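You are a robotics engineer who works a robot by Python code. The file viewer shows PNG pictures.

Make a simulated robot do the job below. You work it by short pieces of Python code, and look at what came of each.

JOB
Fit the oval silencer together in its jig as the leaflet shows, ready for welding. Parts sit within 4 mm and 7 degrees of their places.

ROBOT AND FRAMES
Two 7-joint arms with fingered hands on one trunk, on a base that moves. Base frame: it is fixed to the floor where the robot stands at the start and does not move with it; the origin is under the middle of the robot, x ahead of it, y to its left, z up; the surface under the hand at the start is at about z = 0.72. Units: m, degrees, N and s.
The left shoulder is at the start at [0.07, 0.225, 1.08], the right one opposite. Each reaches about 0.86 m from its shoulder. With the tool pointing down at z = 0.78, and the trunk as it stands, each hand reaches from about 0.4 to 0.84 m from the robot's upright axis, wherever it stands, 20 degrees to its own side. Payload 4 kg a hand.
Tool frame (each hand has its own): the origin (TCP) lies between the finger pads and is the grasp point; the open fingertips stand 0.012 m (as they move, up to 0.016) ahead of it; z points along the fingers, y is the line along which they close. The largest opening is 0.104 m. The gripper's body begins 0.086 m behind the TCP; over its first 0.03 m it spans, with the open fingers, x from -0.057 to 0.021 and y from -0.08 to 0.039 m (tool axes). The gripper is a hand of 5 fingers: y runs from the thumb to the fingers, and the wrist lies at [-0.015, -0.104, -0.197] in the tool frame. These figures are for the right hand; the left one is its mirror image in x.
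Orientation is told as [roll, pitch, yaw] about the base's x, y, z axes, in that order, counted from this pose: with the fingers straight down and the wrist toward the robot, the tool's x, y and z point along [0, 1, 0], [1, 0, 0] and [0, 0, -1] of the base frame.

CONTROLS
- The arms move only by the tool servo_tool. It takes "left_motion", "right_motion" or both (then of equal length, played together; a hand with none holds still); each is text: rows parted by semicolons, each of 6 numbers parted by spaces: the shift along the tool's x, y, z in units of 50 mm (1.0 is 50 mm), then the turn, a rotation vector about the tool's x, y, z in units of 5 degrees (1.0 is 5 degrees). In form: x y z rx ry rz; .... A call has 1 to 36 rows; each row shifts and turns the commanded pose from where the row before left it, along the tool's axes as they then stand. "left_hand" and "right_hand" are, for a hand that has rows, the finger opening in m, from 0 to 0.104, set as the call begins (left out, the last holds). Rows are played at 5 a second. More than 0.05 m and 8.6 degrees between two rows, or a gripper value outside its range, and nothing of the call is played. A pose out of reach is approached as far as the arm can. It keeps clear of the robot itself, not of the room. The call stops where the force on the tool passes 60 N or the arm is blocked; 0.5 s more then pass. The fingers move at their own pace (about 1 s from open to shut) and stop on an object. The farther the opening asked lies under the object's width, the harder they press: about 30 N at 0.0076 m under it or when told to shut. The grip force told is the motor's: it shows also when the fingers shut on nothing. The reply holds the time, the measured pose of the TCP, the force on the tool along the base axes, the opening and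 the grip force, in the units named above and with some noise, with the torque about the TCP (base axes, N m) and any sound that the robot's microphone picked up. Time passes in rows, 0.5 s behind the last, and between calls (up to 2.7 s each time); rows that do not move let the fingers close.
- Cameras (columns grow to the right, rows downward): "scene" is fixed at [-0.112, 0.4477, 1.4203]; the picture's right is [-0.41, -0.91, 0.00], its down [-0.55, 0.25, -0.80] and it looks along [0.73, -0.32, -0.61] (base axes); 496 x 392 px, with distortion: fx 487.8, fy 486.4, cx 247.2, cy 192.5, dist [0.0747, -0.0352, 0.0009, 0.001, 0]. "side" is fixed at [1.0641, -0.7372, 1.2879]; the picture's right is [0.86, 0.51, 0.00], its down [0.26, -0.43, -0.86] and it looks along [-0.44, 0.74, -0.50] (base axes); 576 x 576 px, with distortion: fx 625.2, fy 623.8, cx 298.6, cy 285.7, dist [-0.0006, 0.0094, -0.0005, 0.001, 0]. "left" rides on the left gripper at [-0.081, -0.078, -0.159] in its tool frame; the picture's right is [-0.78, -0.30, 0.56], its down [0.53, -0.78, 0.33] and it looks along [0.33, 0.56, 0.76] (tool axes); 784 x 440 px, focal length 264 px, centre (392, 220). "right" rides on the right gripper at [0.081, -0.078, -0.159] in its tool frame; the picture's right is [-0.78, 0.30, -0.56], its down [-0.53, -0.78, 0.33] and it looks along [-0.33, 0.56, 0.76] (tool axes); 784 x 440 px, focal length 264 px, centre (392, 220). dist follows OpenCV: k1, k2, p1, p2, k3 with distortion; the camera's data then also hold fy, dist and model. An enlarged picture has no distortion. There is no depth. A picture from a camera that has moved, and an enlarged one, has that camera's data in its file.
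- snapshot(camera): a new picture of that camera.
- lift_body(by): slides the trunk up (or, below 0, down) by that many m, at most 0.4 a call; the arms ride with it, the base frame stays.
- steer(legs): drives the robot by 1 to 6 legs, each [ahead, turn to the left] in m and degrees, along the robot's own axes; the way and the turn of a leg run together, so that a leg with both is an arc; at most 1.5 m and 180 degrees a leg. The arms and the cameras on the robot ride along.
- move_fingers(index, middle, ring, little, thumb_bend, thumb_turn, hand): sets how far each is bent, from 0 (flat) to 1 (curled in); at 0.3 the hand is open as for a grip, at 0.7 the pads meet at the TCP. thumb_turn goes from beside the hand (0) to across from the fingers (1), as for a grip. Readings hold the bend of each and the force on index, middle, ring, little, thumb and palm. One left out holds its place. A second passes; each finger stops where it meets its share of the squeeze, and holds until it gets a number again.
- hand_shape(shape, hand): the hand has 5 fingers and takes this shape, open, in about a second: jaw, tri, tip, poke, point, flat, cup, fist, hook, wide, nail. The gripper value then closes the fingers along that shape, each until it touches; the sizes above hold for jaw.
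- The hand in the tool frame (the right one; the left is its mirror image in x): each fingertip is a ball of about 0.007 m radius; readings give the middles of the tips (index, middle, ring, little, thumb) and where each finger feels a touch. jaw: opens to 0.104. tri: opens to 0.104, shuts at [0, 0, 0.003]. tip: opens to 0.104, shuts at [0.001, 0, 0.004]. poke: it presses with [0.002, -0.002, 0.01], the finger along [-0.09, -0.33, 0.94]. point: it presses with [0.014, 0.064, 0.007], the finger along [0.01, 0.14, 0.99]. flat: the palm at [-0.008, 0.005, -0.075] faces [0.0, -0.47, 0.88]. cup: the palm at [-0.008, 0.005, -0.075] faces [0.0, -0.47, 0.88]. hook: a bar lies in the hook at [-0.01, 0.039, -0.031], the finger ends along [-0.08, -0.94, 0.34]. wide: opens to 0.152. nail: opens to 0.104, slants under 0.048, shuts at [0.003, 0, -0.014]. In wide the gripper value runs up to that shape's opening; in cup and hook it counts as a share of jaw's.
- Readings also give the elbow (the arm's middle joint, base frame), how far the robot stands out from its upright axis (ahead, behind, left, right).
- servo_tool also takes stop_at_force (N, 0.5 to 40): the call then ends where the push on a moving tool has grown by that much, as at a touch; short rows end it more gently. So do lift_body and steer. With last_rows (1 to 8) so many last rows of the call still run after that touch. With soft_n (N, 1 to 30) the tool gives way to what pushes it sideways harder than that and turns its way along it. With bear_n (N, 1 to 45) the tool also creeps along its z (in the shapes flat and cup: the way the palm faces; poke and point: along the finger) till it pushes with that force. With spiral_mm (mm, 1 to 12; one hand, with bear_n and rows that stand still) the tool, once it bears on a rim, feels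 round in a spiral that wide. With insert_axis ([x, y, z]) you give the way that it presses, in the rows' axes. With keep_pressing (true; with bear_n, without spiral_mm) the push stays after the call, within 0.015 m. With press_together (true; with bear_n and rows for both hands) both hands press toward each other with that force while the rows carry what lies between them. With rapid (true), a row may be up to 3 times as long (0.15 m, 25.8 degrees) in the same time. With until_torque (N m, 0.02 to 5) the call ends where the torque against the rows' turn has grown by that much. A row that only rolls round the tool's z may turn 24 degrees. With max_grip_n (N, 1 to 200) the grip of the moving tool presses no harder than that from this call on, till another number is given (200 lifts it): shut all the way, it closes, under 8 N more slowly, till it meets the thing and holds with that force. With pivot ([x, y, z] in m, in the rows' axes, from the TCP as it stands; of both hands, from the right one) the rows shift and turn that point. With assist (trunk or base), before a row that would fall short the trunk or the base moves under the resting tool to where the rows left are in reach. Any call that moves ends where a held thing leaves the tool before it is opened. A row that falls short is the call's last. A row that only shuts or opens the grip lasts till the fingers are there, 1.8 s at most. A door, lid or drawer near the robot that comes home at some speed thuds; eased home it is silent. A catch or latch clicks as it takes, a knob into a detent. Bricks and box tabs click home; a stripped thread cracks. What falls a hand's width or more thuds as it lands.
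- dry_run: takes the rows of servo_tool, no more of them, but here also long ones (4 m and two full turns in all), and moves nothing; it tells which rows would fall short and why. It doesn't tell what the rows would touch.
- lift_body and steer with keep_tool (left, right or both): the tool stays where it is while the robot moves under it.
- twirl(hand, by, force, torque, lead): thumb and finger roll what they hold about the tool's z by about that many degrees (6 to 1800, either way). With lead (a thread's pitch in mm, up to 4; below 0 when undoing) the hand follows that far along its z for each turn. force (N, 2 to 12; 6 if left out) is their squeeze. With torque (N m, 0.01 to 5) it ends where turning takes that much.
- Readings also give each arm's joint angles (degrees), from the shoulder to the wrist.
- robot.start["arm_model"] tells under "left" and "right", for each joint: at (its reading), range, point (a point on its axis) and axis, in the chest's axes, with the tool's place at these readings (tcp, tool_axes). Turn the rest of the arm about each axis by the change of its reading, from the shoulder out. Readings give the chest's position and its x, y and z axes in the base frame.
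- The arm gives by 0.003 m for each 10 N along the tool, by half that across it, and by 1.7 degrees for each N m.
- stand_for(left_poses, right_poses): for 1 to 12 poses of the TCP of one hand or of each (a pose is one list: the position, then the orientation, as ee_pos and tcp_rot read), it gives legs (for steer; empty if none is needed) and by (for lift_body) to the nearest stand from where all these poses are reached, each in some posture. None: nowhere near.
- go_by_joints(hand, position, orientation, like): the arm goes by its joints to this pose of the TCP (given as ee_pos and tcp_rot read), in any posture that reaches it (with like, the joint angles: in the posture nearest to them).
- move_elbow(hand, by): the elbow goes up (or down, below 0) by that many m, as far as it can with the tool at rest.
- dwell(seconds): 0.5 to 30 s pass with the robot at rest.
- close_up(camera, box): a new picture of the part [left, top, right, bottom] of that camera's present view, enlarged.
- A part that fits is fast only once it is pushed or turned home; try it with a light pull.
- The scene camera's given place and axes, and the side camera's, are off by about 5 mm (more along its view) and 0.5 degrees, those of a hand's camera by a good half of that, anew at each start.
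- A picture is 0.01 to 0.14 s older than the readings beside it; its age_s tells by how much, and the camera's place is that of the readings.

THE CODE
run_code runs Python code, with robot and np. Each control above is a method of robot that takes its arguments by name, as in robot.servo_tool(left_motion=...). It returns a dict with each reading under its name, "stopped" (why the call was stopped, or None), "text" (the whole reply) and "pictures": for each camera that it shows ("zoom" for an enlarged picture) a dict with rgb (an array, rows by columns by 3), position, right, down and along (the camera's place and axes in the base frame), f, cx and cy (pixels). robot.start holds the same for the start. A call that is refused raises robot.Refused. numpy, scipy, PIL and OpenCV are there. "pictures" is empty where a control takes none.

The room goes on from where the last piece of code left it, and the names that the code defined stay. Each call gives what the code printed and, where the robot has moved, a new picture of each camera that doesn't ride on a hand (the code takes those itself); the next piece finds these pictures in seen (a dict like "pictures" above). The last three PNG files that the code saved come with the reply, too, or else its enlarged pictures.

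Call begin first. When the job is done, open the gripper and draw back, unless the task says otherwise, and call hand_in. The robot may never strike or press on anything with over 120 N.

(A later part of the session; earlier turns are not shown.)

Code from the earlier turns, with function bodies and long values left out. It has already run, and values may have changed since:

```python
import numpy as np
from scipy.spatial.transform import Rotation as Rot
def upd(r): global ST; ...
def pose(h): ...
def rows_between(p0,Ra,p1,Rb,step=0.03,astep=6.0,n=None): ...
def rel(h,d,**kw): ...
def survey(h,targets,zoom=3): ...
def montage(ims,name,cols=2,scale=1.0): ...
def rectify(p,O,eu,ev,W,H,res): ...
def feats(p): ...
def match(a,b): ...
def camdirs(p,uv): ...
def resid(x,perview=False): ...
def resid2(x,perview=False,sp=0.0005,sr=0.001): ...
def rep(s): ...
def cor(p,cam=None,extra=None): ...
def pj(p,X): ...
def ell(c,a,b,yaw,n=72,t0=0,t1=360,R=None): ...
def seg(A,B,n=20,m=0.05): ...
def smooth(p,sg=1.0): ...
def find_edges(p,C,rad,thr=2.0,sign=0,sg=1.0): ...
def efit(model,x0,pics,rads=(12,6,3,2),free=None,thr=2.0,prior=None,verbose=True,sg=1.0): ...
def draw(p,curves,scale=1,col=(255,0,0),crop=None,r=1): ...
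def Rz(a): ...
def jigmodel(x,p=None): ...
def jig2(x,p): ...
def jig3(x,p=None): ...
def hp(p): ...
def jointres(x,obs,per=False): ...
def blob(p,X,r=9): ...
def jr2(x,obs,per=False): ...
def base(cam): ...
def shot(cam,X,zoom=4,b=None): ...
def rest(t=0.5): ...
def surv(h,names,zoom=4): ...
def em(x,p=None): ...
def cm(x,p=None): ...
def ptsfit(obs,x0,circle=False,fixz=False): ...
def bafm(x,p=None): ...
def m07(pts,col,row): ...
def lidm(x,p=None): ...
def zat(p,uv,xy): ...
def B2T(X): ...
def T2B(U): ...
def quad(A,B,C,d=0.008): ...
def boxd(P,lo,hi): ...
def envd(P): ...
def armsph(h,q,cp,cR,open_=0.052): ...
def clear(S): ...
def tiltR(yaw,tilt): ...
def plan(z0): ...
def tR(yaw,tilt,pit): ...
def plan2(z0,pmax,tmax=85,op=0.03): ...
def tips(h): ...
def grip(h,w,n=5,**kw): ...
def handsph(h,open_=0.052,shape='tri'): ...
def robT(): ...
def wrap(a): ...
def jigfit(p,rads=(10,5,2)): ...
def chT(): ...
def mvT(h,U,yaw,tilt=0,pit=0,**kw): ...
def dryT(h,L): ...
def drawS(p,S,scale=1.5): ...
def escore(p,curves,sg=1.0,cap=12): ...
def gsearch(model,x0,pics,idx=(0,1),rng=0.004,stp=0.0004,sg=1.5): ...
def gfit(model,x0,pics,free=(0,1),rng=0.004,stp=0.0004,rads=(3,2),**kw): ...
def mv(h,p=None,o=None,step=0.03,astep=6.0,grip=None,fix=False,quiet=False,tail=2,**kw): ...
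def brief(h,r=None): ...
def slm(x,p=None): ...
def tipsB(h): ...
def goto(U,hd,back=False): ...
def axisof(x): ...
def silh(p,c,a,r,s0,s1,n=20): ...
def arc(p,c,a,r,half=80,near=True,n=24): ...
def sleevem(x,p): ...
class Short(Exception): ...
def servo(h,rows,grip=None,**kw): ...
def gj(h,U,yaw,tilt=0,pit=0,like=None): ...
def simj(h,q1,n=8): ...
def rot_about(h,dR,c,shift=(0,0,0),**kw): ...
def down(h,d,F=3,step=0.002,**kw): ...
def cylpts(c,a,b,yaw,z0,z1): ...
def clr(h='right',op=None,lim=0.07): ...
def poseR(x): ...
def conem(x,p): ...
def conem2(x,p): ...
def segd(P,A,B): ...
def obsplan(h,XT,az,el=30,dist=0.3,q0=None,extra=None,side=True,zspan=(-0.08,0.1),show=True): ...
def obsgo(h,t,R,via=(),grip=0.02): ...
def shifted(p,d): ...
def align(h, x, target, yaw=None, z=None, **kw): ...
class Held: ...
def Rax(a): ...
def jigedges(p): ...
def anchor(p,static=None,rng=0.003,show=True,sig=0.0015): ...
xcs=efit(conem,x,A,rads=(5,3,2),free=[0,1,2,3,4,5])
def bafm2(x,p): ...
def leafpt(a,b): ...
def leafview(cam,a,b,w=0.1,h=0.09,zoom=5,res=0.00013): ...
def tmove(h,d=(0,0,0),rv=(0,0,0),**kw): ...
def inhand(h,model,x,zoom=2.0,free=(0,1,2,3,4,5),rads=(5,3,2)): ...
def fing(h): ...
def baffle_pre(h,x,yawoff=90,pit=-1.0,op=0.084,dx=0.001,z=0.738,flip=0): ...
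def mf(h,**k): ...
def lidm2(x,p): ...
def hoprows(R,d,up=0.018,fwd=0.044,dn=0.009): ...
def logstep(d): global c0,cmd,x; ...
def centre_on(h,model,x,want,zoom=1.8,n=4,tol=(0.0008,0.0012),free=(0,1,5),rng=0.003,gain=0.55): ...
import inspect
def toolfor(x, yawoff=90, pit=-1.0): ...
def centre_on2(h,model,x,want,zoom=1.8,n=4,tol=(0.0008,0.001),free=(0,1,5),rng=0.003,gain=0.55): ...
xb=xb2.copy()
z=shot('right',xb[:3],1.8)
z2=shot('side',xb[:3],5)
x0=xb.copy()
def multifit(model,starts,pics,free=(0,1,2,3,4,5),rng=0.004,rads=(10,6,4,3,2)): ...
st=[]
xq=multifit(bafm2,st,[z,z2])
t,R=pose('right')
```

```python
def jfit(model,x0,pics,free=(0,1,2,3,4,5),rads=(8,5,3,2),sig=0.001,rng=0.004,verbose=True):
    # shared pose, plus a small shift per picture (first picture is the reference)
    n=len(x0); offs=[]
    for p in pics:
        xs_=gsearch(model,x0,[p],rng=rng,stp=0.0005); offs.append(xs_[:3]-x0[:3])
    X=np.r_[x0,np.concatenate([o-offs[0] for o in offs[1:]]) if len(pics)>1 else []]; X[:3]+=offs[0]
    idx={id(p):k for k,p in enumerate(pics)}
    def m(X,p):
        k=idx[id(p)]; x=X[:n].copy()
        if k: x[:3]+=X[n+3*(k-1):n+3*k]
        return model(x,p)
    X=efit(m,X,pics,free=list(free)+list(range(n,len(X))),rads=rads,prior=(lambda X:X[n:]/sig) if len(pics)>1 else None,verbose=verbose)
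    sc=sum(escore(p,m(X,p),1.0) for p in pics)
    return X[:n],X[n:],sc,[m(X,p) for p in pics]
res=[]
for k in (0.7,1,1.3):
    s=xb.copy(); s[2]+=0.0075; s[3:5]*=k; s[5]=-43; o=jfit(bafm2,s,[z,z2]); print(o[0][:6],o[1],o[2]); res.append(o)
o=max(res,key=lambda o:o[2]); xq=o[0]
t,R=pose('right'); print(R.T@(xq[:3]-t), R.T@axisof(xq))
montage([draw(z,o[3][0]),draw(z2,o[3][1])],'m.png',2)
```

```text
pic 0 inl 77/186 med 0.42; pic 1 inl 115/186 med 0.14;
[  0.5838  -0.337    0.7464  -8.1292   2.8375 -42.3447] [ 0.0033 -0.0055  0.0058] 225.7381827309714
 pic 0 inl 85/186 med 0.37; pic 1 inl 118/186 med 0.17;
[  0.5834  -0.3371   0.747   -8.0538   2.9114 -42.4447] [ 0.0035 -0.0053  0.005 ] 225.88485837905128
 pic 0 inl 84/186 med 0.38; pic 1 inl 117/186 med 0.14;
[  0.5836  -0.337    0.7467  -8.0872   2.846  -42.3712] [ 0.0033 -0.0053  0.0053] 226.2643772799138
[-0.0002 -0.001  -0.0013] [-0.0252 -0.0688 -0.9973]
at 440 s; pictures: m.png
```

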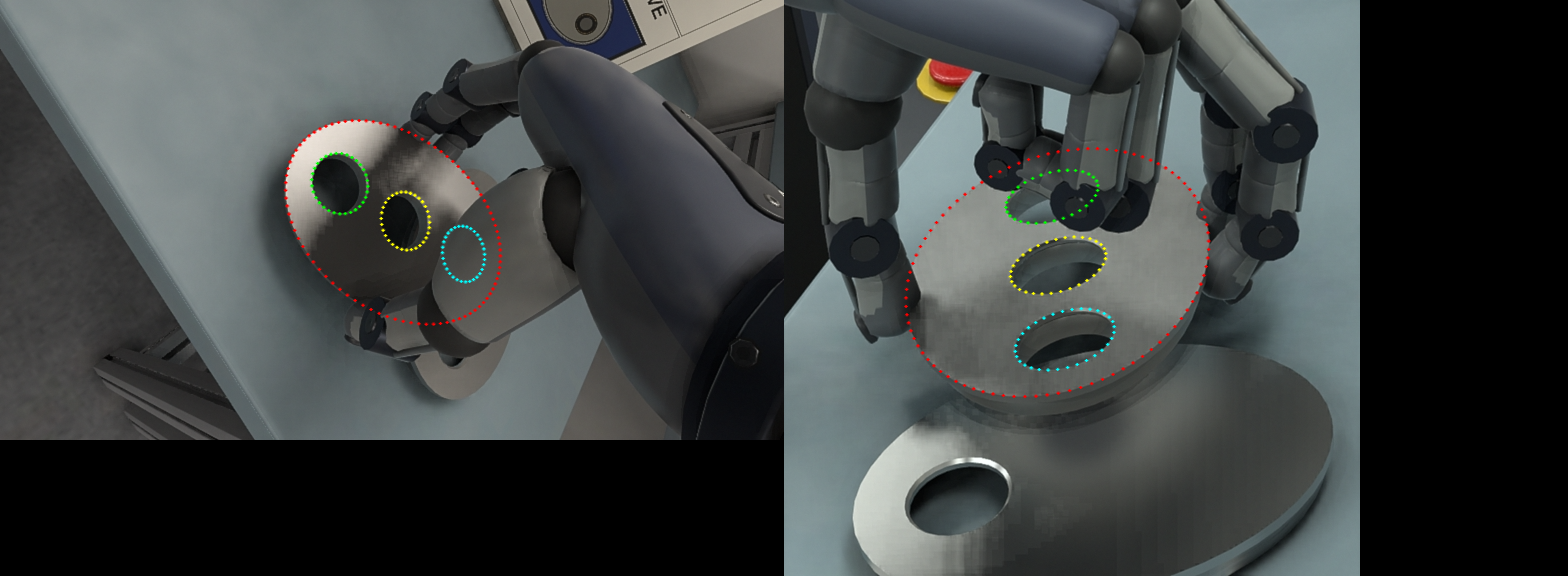

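```python
H=Held('right',xq)
x=H.now(); align('right',x,np.r_[x[:2],0.79],yaw=x[5],step=0.012,astep=3); fing('right')
x=H.now(); align('right',x,np.r_[x[:2]*0.85+xcs[:2]*0.15,0.86],yaw=x[5]-5,step=0.018,astep=3); fing('right')
x=H.now(); align('right',x,np.r_[xcs[:2],0.86],yaw=xcs[5]-180,step=0.018,astep=3,fix=True); fing('right')
x=H.now(); print(x, xcs)
ps=[shot('right',x[:3]-[0,0,0.015],1.6),shot('side',x[:3]-[0,0,0.015],5),shot('left',x[:3]-[0,0,0.015],3)]
montage([draw(p,bafm2(x,p)) for p in ps],'m.png',2)
```

```text
right t=441.1 pos=[0.5846, -0.3364, 0.7889] rot=[-1.4, 3.8, 45.8] F=[0.06, 0.34, -1.02] T=[-0.01, 0.02, 0.0] w=0.0659 g=12.3
  ff [6.3, 4.8, 0.0, 0.1, 10.9, 0.0] bend [0.47, 0.47, 1.0, 1.0, 0.43, 0.99] I[8.6, 37.3, 4.4]/[7.9, 34.3, 0.2] M[-9.0, 38.0, 3.5]/[-9.3, 32.9, 3.7] T[-0.6, -44.0, 3.3]/[0.0, -38.7, 1.7]
right t=442.6 pos=[0.5833, -0.2846, 0.8574] rot=[-1.6, 3.8, 40.6] F=[-0.29, 0.59, -1.15] T=[-0.02, -0.02, 0.04] w=0.0659 g=11.9
  ff [6.3, 5.0, 0.1, 0.1, 10.9, 0.0] bend [0.47, 0.47, 1.0, 1.0, 0.43, 0.99] I[8.6, 37.3, 4.4]/[8.5, 33.5, 0.3] M[-9.0, 38.0, 3.5]/[-9.4, 33.3, 2.9] T[-0.6, -44.0, 3.3]/[0.3, -38.5, 1.9]
right t=448.2 pos=[0.5704, 0.0145, 0.8579] rot=[-1.6, 3.6, 13.9] F=[0.0, -0.14, -1.37] T=[-0.03, -0.02, -0.02] w=0.0662 g=12.2
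  ff [6.1, 4.9, 0.1, 0.0, 10.6, 0.0] bend [0.47, 0.47, 1.0, 1.0, 0.43, 0.99] I[8.6, 37.3, 4.4]/[7.8, 33.9, 0.2] M[-9.0, 38.0, 3.5]/[-9.5, 33.1, 2.8] T[-0.6, -44.0, 3.3]/[0.3, -39.7, 3.3]
[  0.5695   0.0141   0.8593  -0.3732   0.0637 -74.149    0.053    0.037    0.032    0.0117] [  0.5698   0.0145   0.8264   0.4247   0.2279 106.0906   0.0513   0.0353   0.0529   0.037    0.059    0.043    0.01  ]
at 448 s; pictures: scene, side, m.png
```

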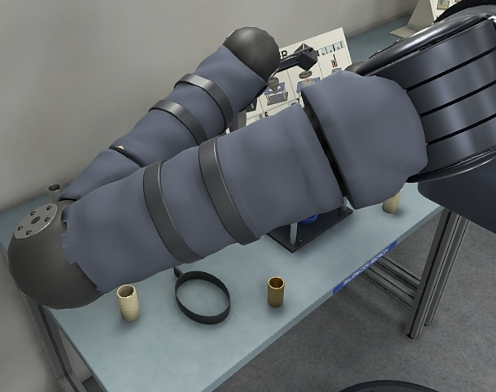

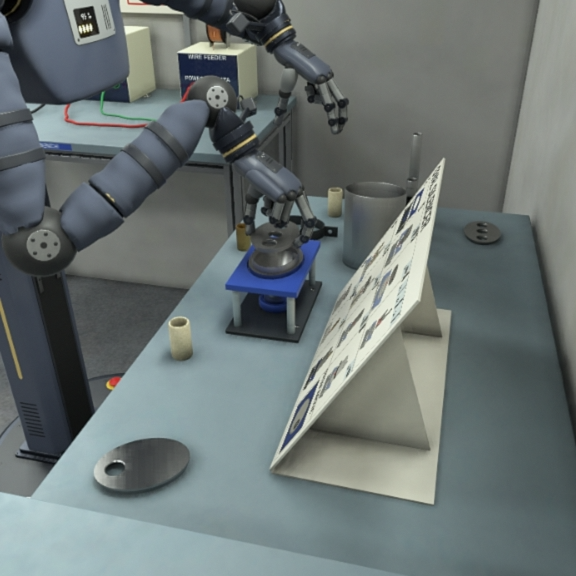

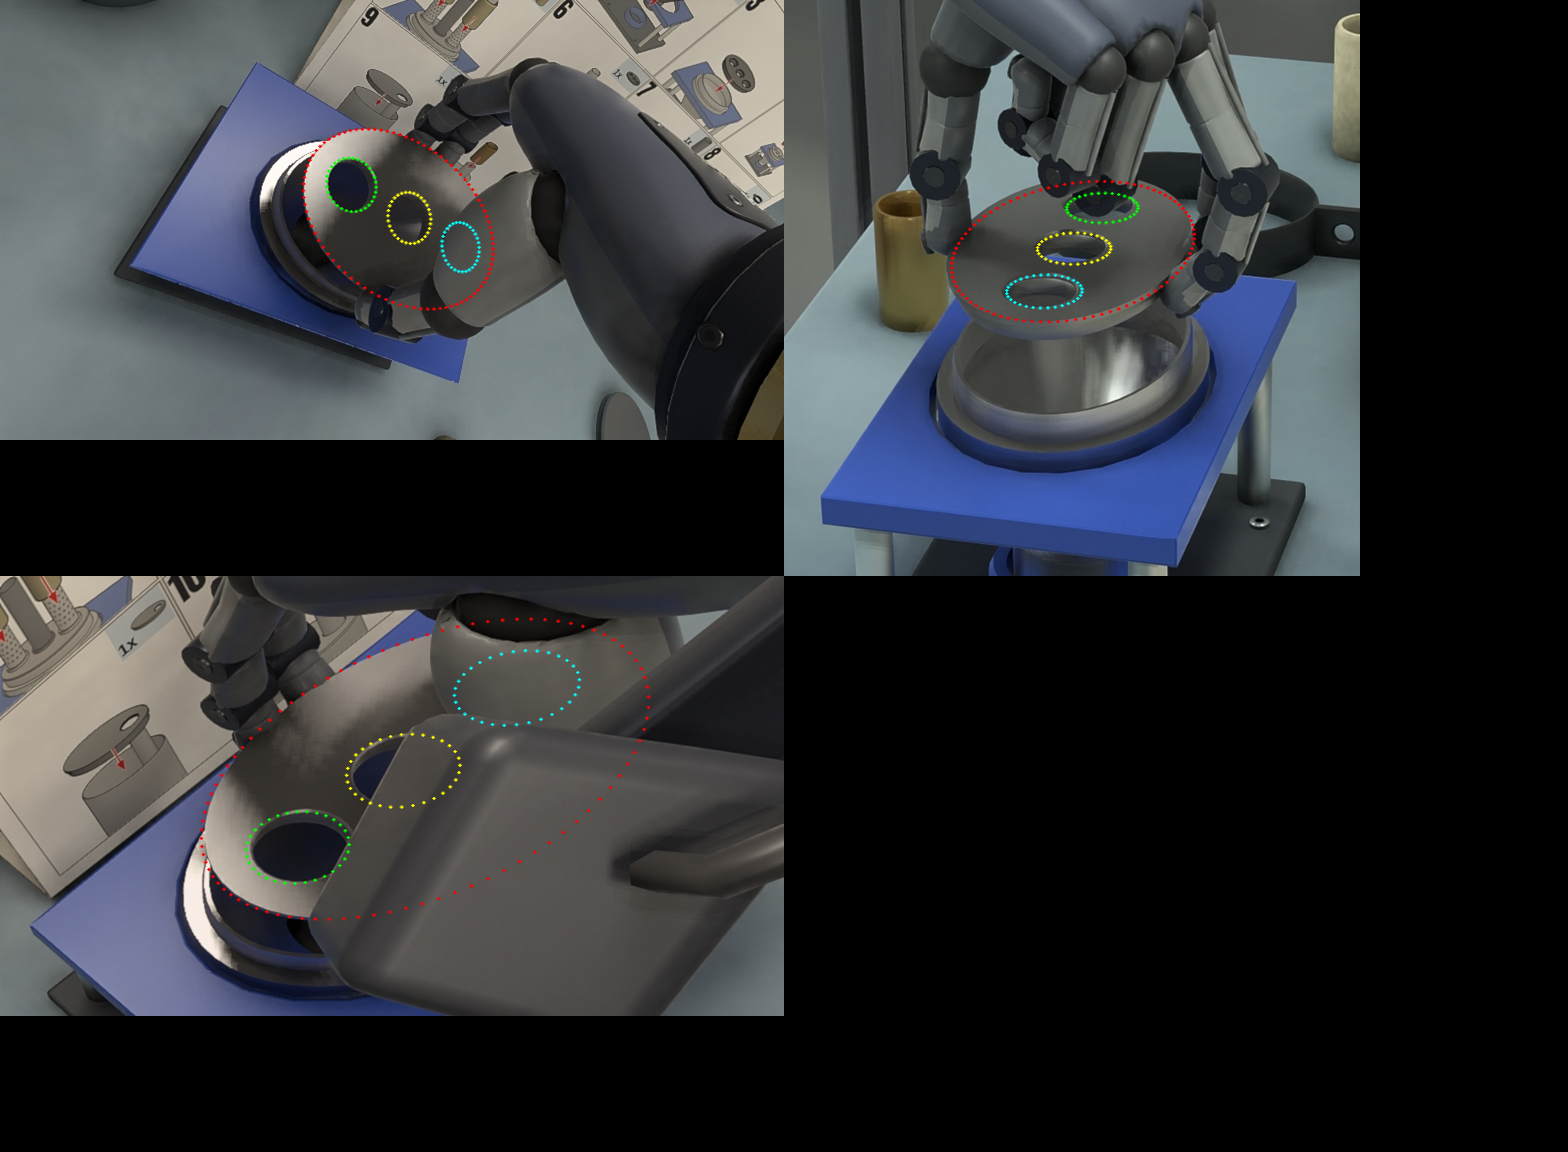

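```python
x=H.now(); align('right',x,np.r_[xcs[:2],0.841],yaw=xcs[5]-180,step=0.006,fix=True); fing('right')
def stat_cone(p): return jigedges(p)+conem(xcs,p)
def look(model,x,cams,static,zooms={'right':1.7,'side':5,'left':2.5,'scene':5},free=(0,1,2,3,4,5),c=None,rads=(5,3,2),rng=0.002,prior=None):
    ps=[anchor(shot(cam,x[:3] if c is None else c,zooms[cam]),static) for cam in cams]
    xq=gfit(model,x,ps,free=free,rng=rng,stp=0.0005,rads=rads,prior=prior)
    return xq,ps
x=H.now(); xq,ps=look(bafm2,x,['right','side'],stat_cone); print(x[:6]); print(xq[:6]); print('off mm',B2T(xq[:3]-xcs[:3])*1000)
montage([draw(p,bafm2(xq,p)+conem(xcs,p)) for p in ps],'m.png',2)
```

```text
right t=451.3 pos=[0.5701, 0.0148, 0.8407] rot=[-1.7, 3.7, 14.4] F=[-0.32, 0.16, -1.28] T=[0.0, 0.02, 0.02] w=0.0667 g=12.0
  ff [5.8, 4.9, 0.1, 0.1, 10.1, 0.0] bend [0.47, 0.47, 1.0, 1.0, 0.43, 0.99] I[8.6, 37.3, 4.4]/[8.4, 33.2, 0.1] M[-8.8, 35.9, 3.5]/[-8.6, 31.9, 1.9] T[0.8, -44.3, 3.4]/[0.6, -40.0, 3.2]
 pic 0 inl 91/316 med 0.36;
   anchor right [-0.11  0.18 -1.53]
 pic 0 inl 126/366 med 0.36;
   anchor side [ 3.57 -6.25  3.87]
 pic 0 inl 60/186 med 0.88; pic 1 inl 115/186 med 0.21;
[  0.5692   0.0144   0.8421  -0.3017   0.182  -73.6422]
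[  0.5676   0.0143   0.8415  -1.0585   1.2569 -74.6844]
off mm [-2.1934  0.4399 15.137 ]
at 451 s; pictures: scene, side, m.png
```

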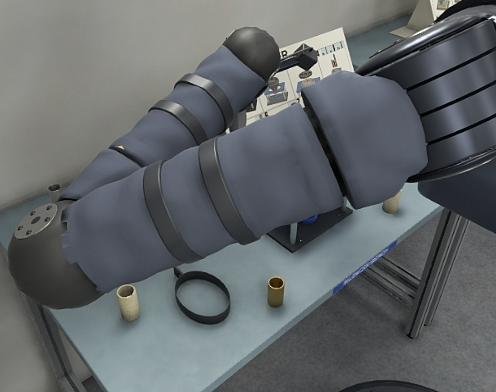

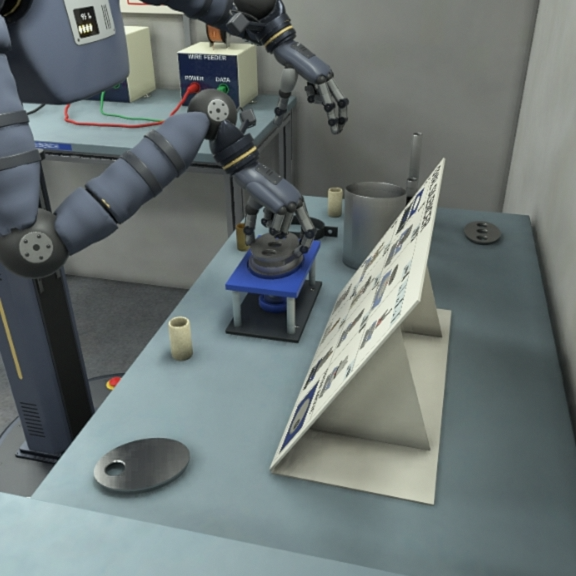

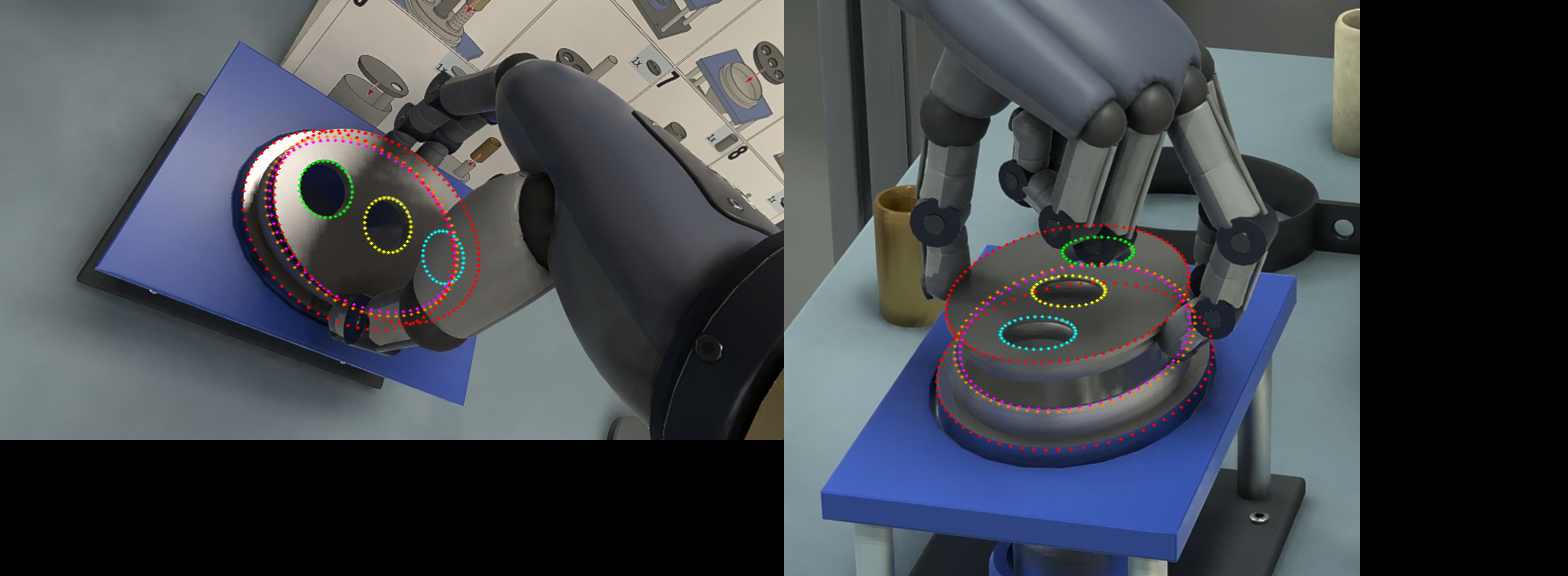

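```python
H=Held('right',xq)
align('right',xq,np.r_[xcs[:2],0.8385],yaw=xcs[5]-180,step=0.004); fing('right')
x=H.now(); print(B2T(x[:3]-xcs[:3])*1000)
r=down('right',0.011,F=3,step=0.0015); fing('right'); print(r['stopped'])
x=H.now(); xq,ps=look(bafm2,x,['right','side'],stat_cone); print(x[:6]); print(xq[:6]); print('off mm',B2T(xq[:3]-xcs[:3])*1000)
montage([p['rgb'] for p in ps]+[draw(p,bafm2(xq,p)+conem(xcs,p)) for p in ps],'m.png',2)
```

```text
right t=452.1 pos=[0.5722, 0.015, 0.837] rot=[-0.4, 4.5, 15.0] F=[0.27, 0.14, -1.22] T=[-0.01, 0.01, -0.05] w=0.0667 g=12.0
  ff [5.9, 4.9, 0.1, 0.0, 10.1, 0.0] bend [0.47, 0.47, 1.0, 1.0, 0.43, 0.99] I[8.6, 37.3, 4.4]/[7.8, 33.0, 0.0] M[-8.8, 35.9, 3.5]/[-9.6, 32.7, 2.2] T[0.8, -44.3, 3.4]/[1.1, -39.7, 2.6]
[-0.1227 -0.0468 11.4758]
right t=453.7 pos=[0.572, 0.0145, 0.8336] rot=[-0.4, 4.5, 15.0] F=[1.1, 1.0, -0.7] T=[0.03, -0.04, 0.0] w=0.0670 g=12.3 STOPPED: stopped in row 6 (right hand): the force on the tool changed by as much as was asked; the commanded pose now lies on the row's line, as far along as the tool got | stopped in row 6 (right hand): the force on the tool changed by as much as was asked; the commanded pose now lies on the row's line, as far along as the tool got
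  ff [6.4, 5.7, 0.0, 0.0, 10.0, 0.0] bend [0.47, 0.47, 1.0, 1.0, 0.43, 0.99] I[8.6, 37.3, 4.4]/[8.2, 32.8, 0.8] M[-8.8, 35.9, 3.5]/[-8.8, 33.1, 2.5] T[-1.0, -44.0, 2.7]/[-1.1, -39.2, 2.2]
stopped in row 6 (right hand): the force on the tool changed by as much as was asked; the commanded pose now lies on the row's line, as far along as the tool got
 pic 0 inl 67/316 med 0.49;
   anchor right [-1.35 -0.24 -0.31]
 pic 0 inl 117/366 med 0.29;
   anchor side [ 3.55 -6.19  3.82]
 pic 0 inl 51/186 med 0.99; pic 1 inl 100/186 med 0.20;
[  0.5695   0.0139   0.8345   0.0381   0.201  -74.175 ]
[  0.5708   0.0142   0.8348  -0.0102   0.1294 -73.1991]
off mm [ 0.9119 -0.5933  8.4367]
at 454 s; pictures: scene, side, m.png
```

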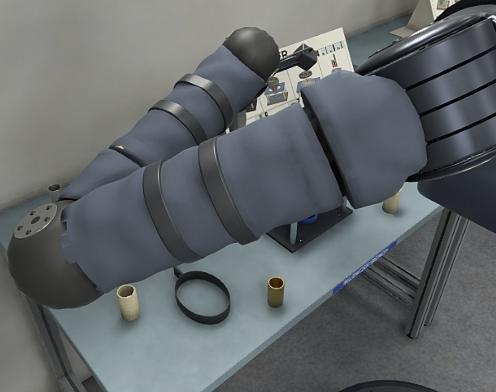

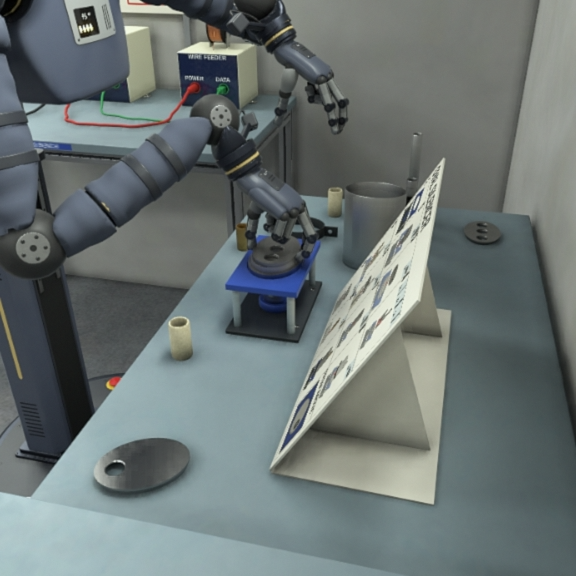

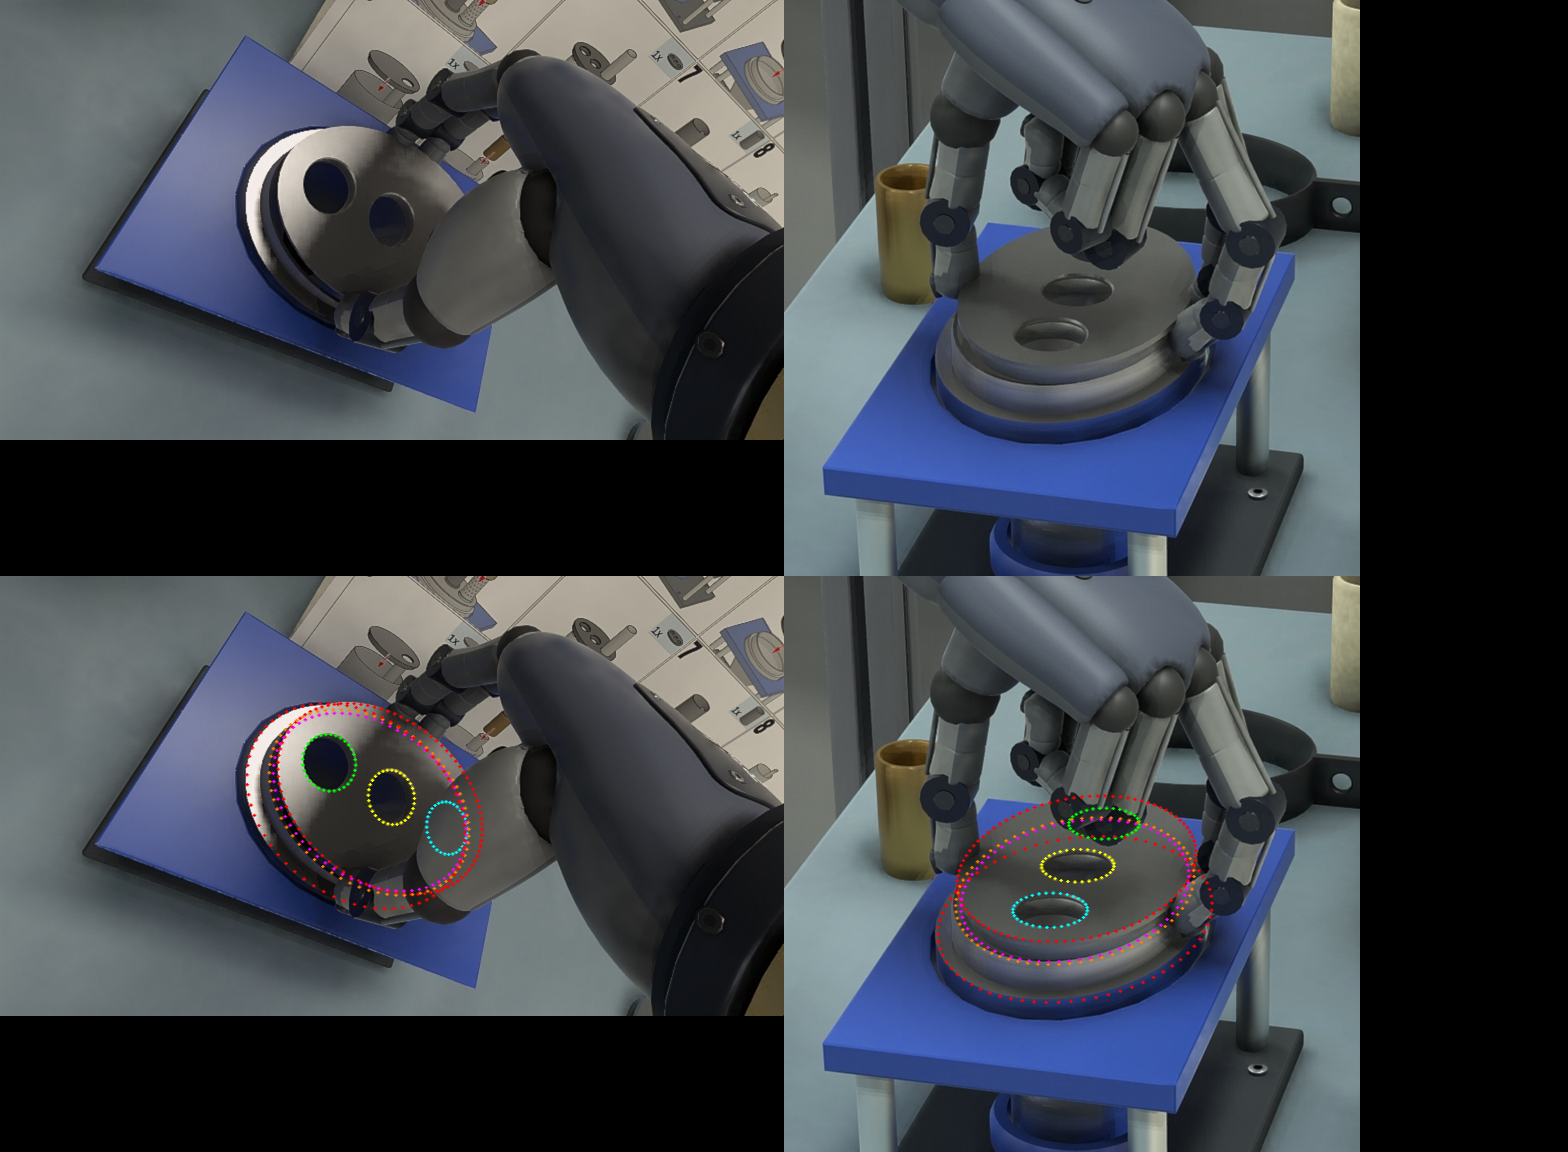

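```python
t,R=pose('right'); d=T2B(np.array([-0.0008,0.0005,0]))
rows=rows_between(t,R,t+d,R)+rows_between(t+d,R,t+d+[0,0,-0.007],R,0.001)
r=servo('right',rows,stop_at_force=7); brief('right',r); fing('right')
x=H.now(); xq,ps=look(bafm2,x,['right','side'],stat_cone); print(x[:6]); print(xq[:6]); print('off mm',B2T(xq[:3]-xcs[:3])*1000)
montage([p['rgb'] for p in ps],'m.png',2)
```

```text
right t=456.0 pos=[0.5728, 0.0174, 0.8319] rot=[-0.3, 4.4, 15.1] F=[3.8, 1.9, 0.9] T=[-0.01, 0.08, 0.06] w=0.0641 g=12.1 STOPPED: stopped in row 8 (right hand): the force on the tool changed by as much as was asked; the commanded pose now lies on the row's line, as far along as the tool got | stopped in row 8 (right hand): the force on the tool changed by as much as was asked; the commanded pose now lies on the row's line, as far along as the tool got
  ff [6.5, 3.9, 0.0, 0.1, 8.2, 0.1] bend [0.47, 0.48, 1.0, 1.0, 0.44, 0.99] I[8.6, 37.3, 4.4]/[9.0, 35.1, -3.2] M[-8.8, 36.0, 2.6]/[-8.9, 32.7, 2.5] T[0.2, -40.3, 3.2]/[0.6, -36.0, 4.1]
 pic 0 inl 80/316 med 0.45;
   anchor right [ 0.01  0.05 -0.77]
 pic 0 inl 118/366 med 0.40;
   anchor side [ 3.28 -5.75  3.53]
 pic 0 inl 24/186 med 0.81; pic 1 inl 45/186 med 0.49;
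[  0.5703   0.0168   0.8328  -0.0328   0.0787 -74.0829]
[  0.5737   0.017    0.8339  -0.3411  -1.5274 -73.8494]
off mm [4.5191 1.1721 7.5342]
at 456 s; pictures: scene, side, m.png
```

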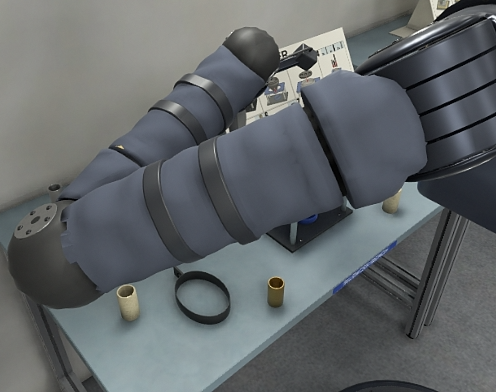

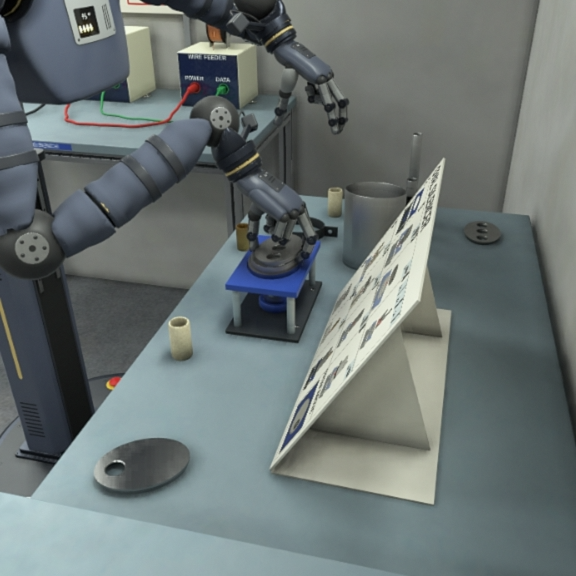

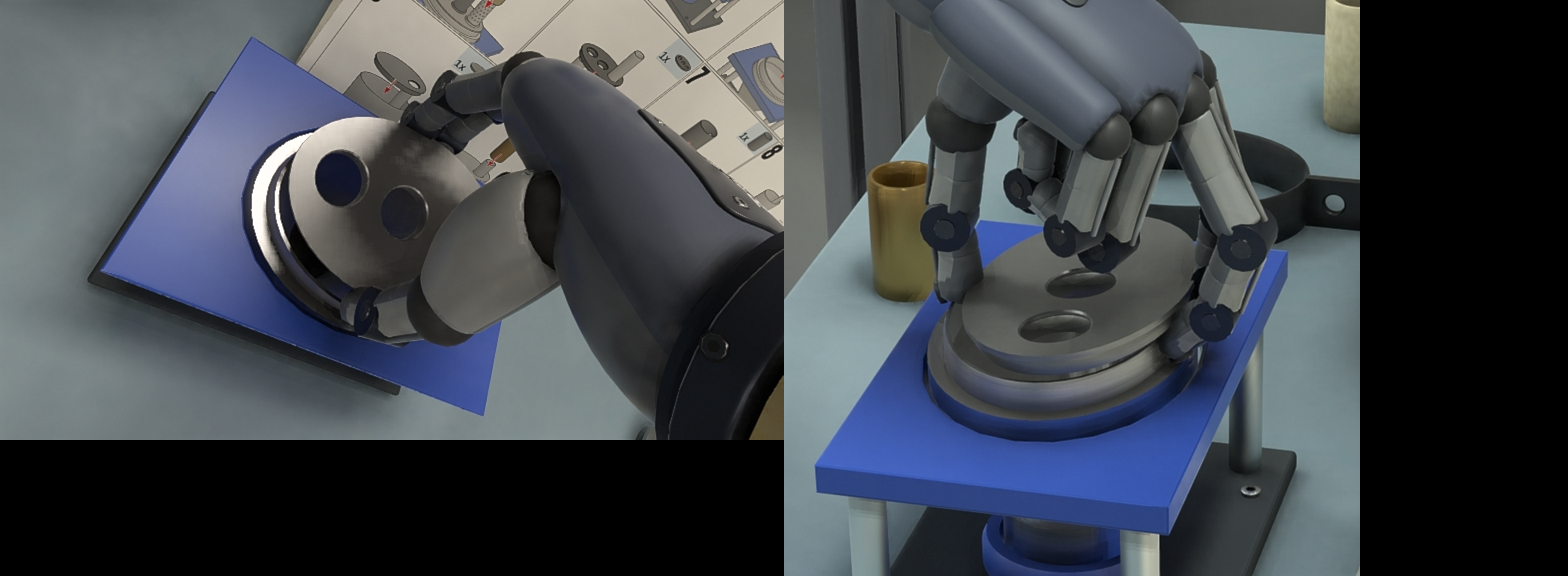

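```python
res=[]
for tu in (0,-4,-8):
    s=xq.copy(); a=T2B(np.array([np.tan(np.radians(tu)),0,1])); s[3]=np.degrees(np.arctan(a[0])); s[4]=np.degrees(np.arctan(a[1]))
    o=jfit(bafm2,s,ps,sig=0.0004); print(o[0][:6],o[1],o[2]); res.append(o)
o=max(res,key=lambda o:o[2]); xq=o[0]; print('off mm',B2T(xq[:3]-xcs[:3])*1000, B2T(axisof(xq)))
zs=shot('side',xq[:3],7)
montage([draw(ps[0],o[3][0]),draw(ps[1],o[3][1]),zs['rgb'],shot('right',xq[:3]+T2B(np.array([-0.02,0.02,0])),4)['rgb']],'m.png',2)
```

```text
pic 0 inl 69/186 med 0.53; pic 1 inl 112/186 med 0.21;
[  0.5755   0.016    0.8366  -6.7219  -1.4569 -72.2081] [-0.0015 -0.0001  0.    ] 221.9372778149538
 pic 0 inl 65/186 med 0.46; pic 1 inl 110/186 med 0.24;
[  0.5755   0.016    0.8365  -6.7752  -1.5172 -72.101 ] [-0.0016 -0.0001  0.0001] 221.78815489754587
 pic 0 inl 65/186 med 0.44; pic 1 inl 111/186 med 0.18;
[  0.5756   0.0159   0.8365  -6.8223  -1.3964 -72.0311] [ 0.     -0.0026  0.0016] 221.49447743134624
off mm [ 5.8517 -0.3437 10.1856] [-0.1192  0.0113  0.9928]
at 456 s; pictures: m.png
```

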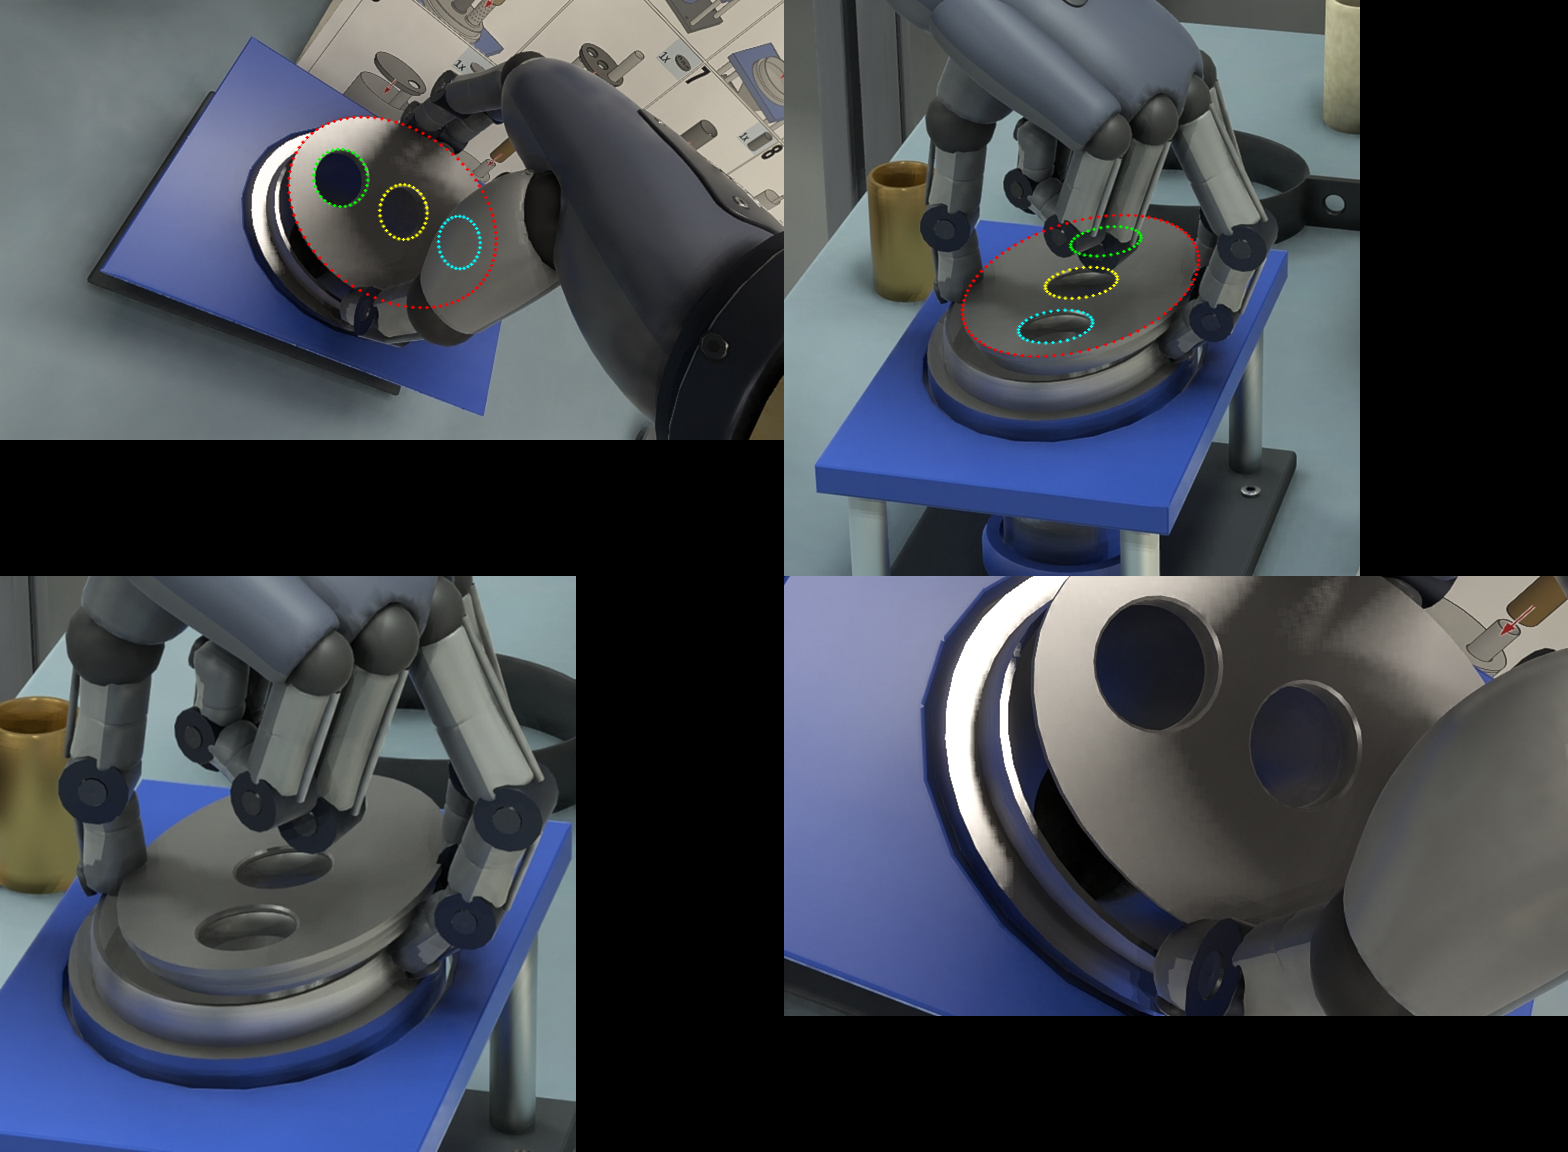

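```python
H=Held('right',xq)
t,R=pose('right'); piv=t+R@np.array([0,-0.036,0.003])
eV=T2B(np.array([0,1.,0])); eU=T2B(np.array([1.,0,0]))
dR=Rot.from_rotvec(-eV*np.radians(5.5)).as_matrix()
rot_about('right',dR,piv,[0,0,0.0008],astep=1.5); fing('right')
x=H.now(); print(B2T(x[:3]-xcs[:3])*1000,B2T(axisof(x)))
def look2(model,x,cams,static,zooms={'right':1.7,'side':5,'left':2.5,'scene':5},c=None,sig=0.0004,**kw):
    ps=[anchor(shot(cam,x[:3] if c is None else c,zooms[cam]),static,show=False) for cam in cams]
    o=jfit(model,x,ps,sig=sig,**kw); return o[0],ps,o
xq,ps,o=look2(bafm2,x,['right','side'],stat_cone); print(xq[:6],o[1]); print('off mm',B2T(xq[:3]-xcs[:3])*1000, B2T(axisof(xq)))
montage([draw(ps[0],o[3][0]),draw(ps[1],o[3][1])],'m.png',2)
```

```text
right t=457.2 pos=[0.571, 0.0155, 0.8353] rot=[0.3, -0.9, 15.3] F=[3.05, 0.75, 0.03] T=[0.01, 0.0, 0.01] w=0.0615 g=12.1
  ff [8.7, 3.9, 0.0, 0.1, 11.3, 0.0] bend [0.48, 0.49, 1.0, 1.0, 0.45, 1.0] I[9.2, 35.8, 3.9]/[9.0, 35.2, -5.0] M[-8.6, 35.5, 3.9]/[-5.9, 34.5, 9.2] T[0.2, -40.3, 3.2]/[0.6, -35.9, 3.2]
[ 3.1273 -1.6358 13.7463] [-0.2107  0.0043  0.9775]
 pic 0 inl 75/186 med 0.32; pic 1 inl 115/186 med 0.15;
[  0.5732   0.0152   0.8437 -11.6477  -3.8368 -71.763 ] [ 0.     -0.0018 -0.0018]
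off mm [ 3.4752 -0.3632 17.317 ] [-0.2118 -0.0016  0.9773]
at 457 s; pictures: scene, side, m.png
```

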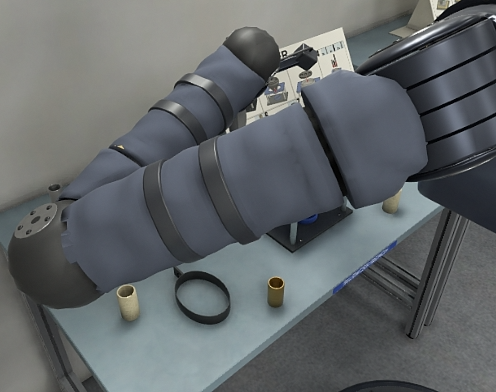

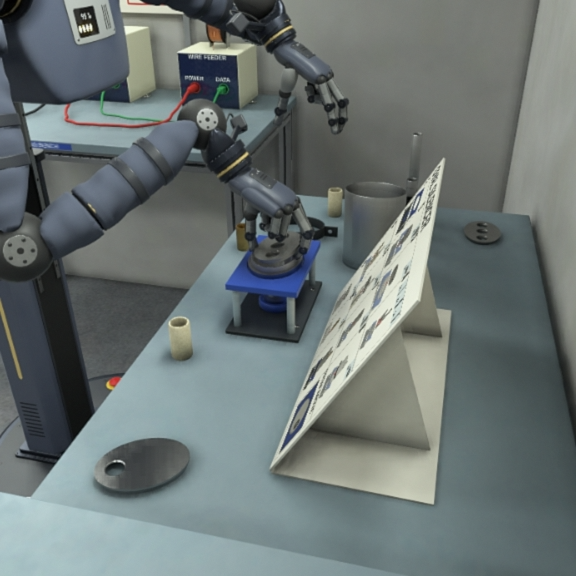

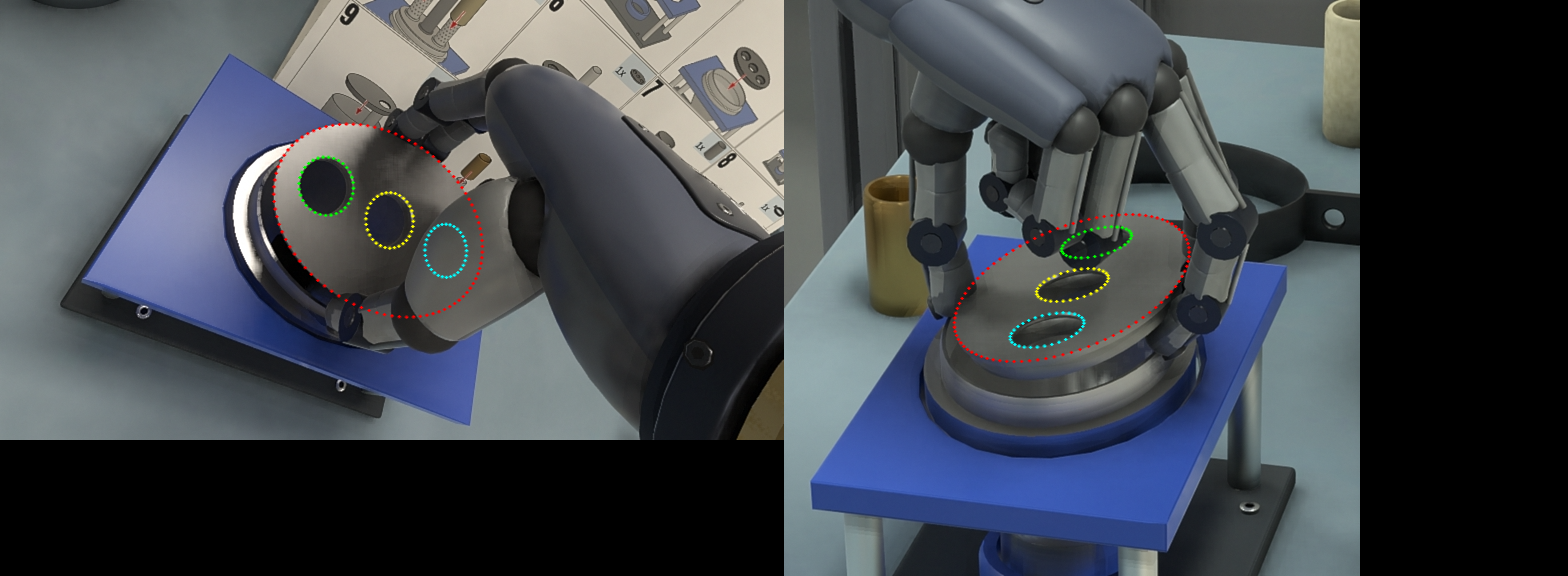

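```python
H=Held('right',xq)
t,R=pose('right')
rows=rows_between(t,R,t+[0,0,0.003],R)+rows_between(t+[0,0,0.003],R,t+[0,0,0.003]-eU*0.0045,R,0.0025)+[np.zeros(6)]
r=servo('right',rows); brief('right',r); fing('right')
def edgeinfo(x):
    R_=poseR(x); w=R_[:,1]*np.sign(R_[:,1]@eU)
    print('centre',(B2T(x[:3]-xcs[:3])*1000).round(1),'axis',B2T(axisof(x)).round(3),'yaw %.1f'%wrap(x[5]+180-xcs[5]),'near flange',(B2T(x[:3]-w*0.037-R_[:,2]*0.002-xcs[:3])*1000).round(1),'near spigot',(B2T(x[:3]-w*0.0345-R_[:,2]*0.008-xcs[:3])*1000).round(1),'far spigot',(B2T(x[:3]+w*0.0345-R_[:,2]*0.008-xcs[:3])*1000).round(1))
x=H.now(); edgeinfo(x)
xq,ps,o=look2(bafm2,x,['right','side'],stat_cone); print(o[1]); edgeinfo(xq)
montage([draw(ps[0],o[3][0]),draw(ps[1],o[3][1])],'m.png',2)
```

```text
right t=458.6 pos=[0.566, 0.0143, 0.8381] rot=[0.3, -0.9, 15.3] F=[0.4, 0.6, -1.9] T=[-0.01, 0.03, 0.02] w=0.0534 g=12.0
  ff [9.4, 1.8, 0.0, 0.0, 11.9, 0.1] bend [0.5, 0.55, 1.0, 1.0, 0.47, 1.0] I[9.4, 32.9, 4.4]/[9.3, 36.5, -16.1] M[-9.1, 26.0, 2.9]/[-8.9, 36.4, -12.3] T[-0.2, -38.9, 3.6]/[-0.2, -33.7, 2.0]
centre [-1.7  0.  20.1] axis [-0.212 -0.002  0.977] yaw 2.1 near flange [-37.4  -0.4  10.3] near spigot [-33.7  -0.4   5. ] far spigot [33.8  0.4 19.6]
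 pic 0 inl 78/186 med 0.26; pic 1 inl 65/186 med 0.50;
[ 0.     -0.0036 -0.0015]
centre [-1.7  0.2 24.7] axis [-0.262 -0.015  0.965] yaw 4.9 near flange [-36.9  -1.8  13.1] near spigot [-32.9  -1.6   7.9] far spigot [33.6  2.3 26. ]
at 459 s; pictures: scene, side, m.png
```

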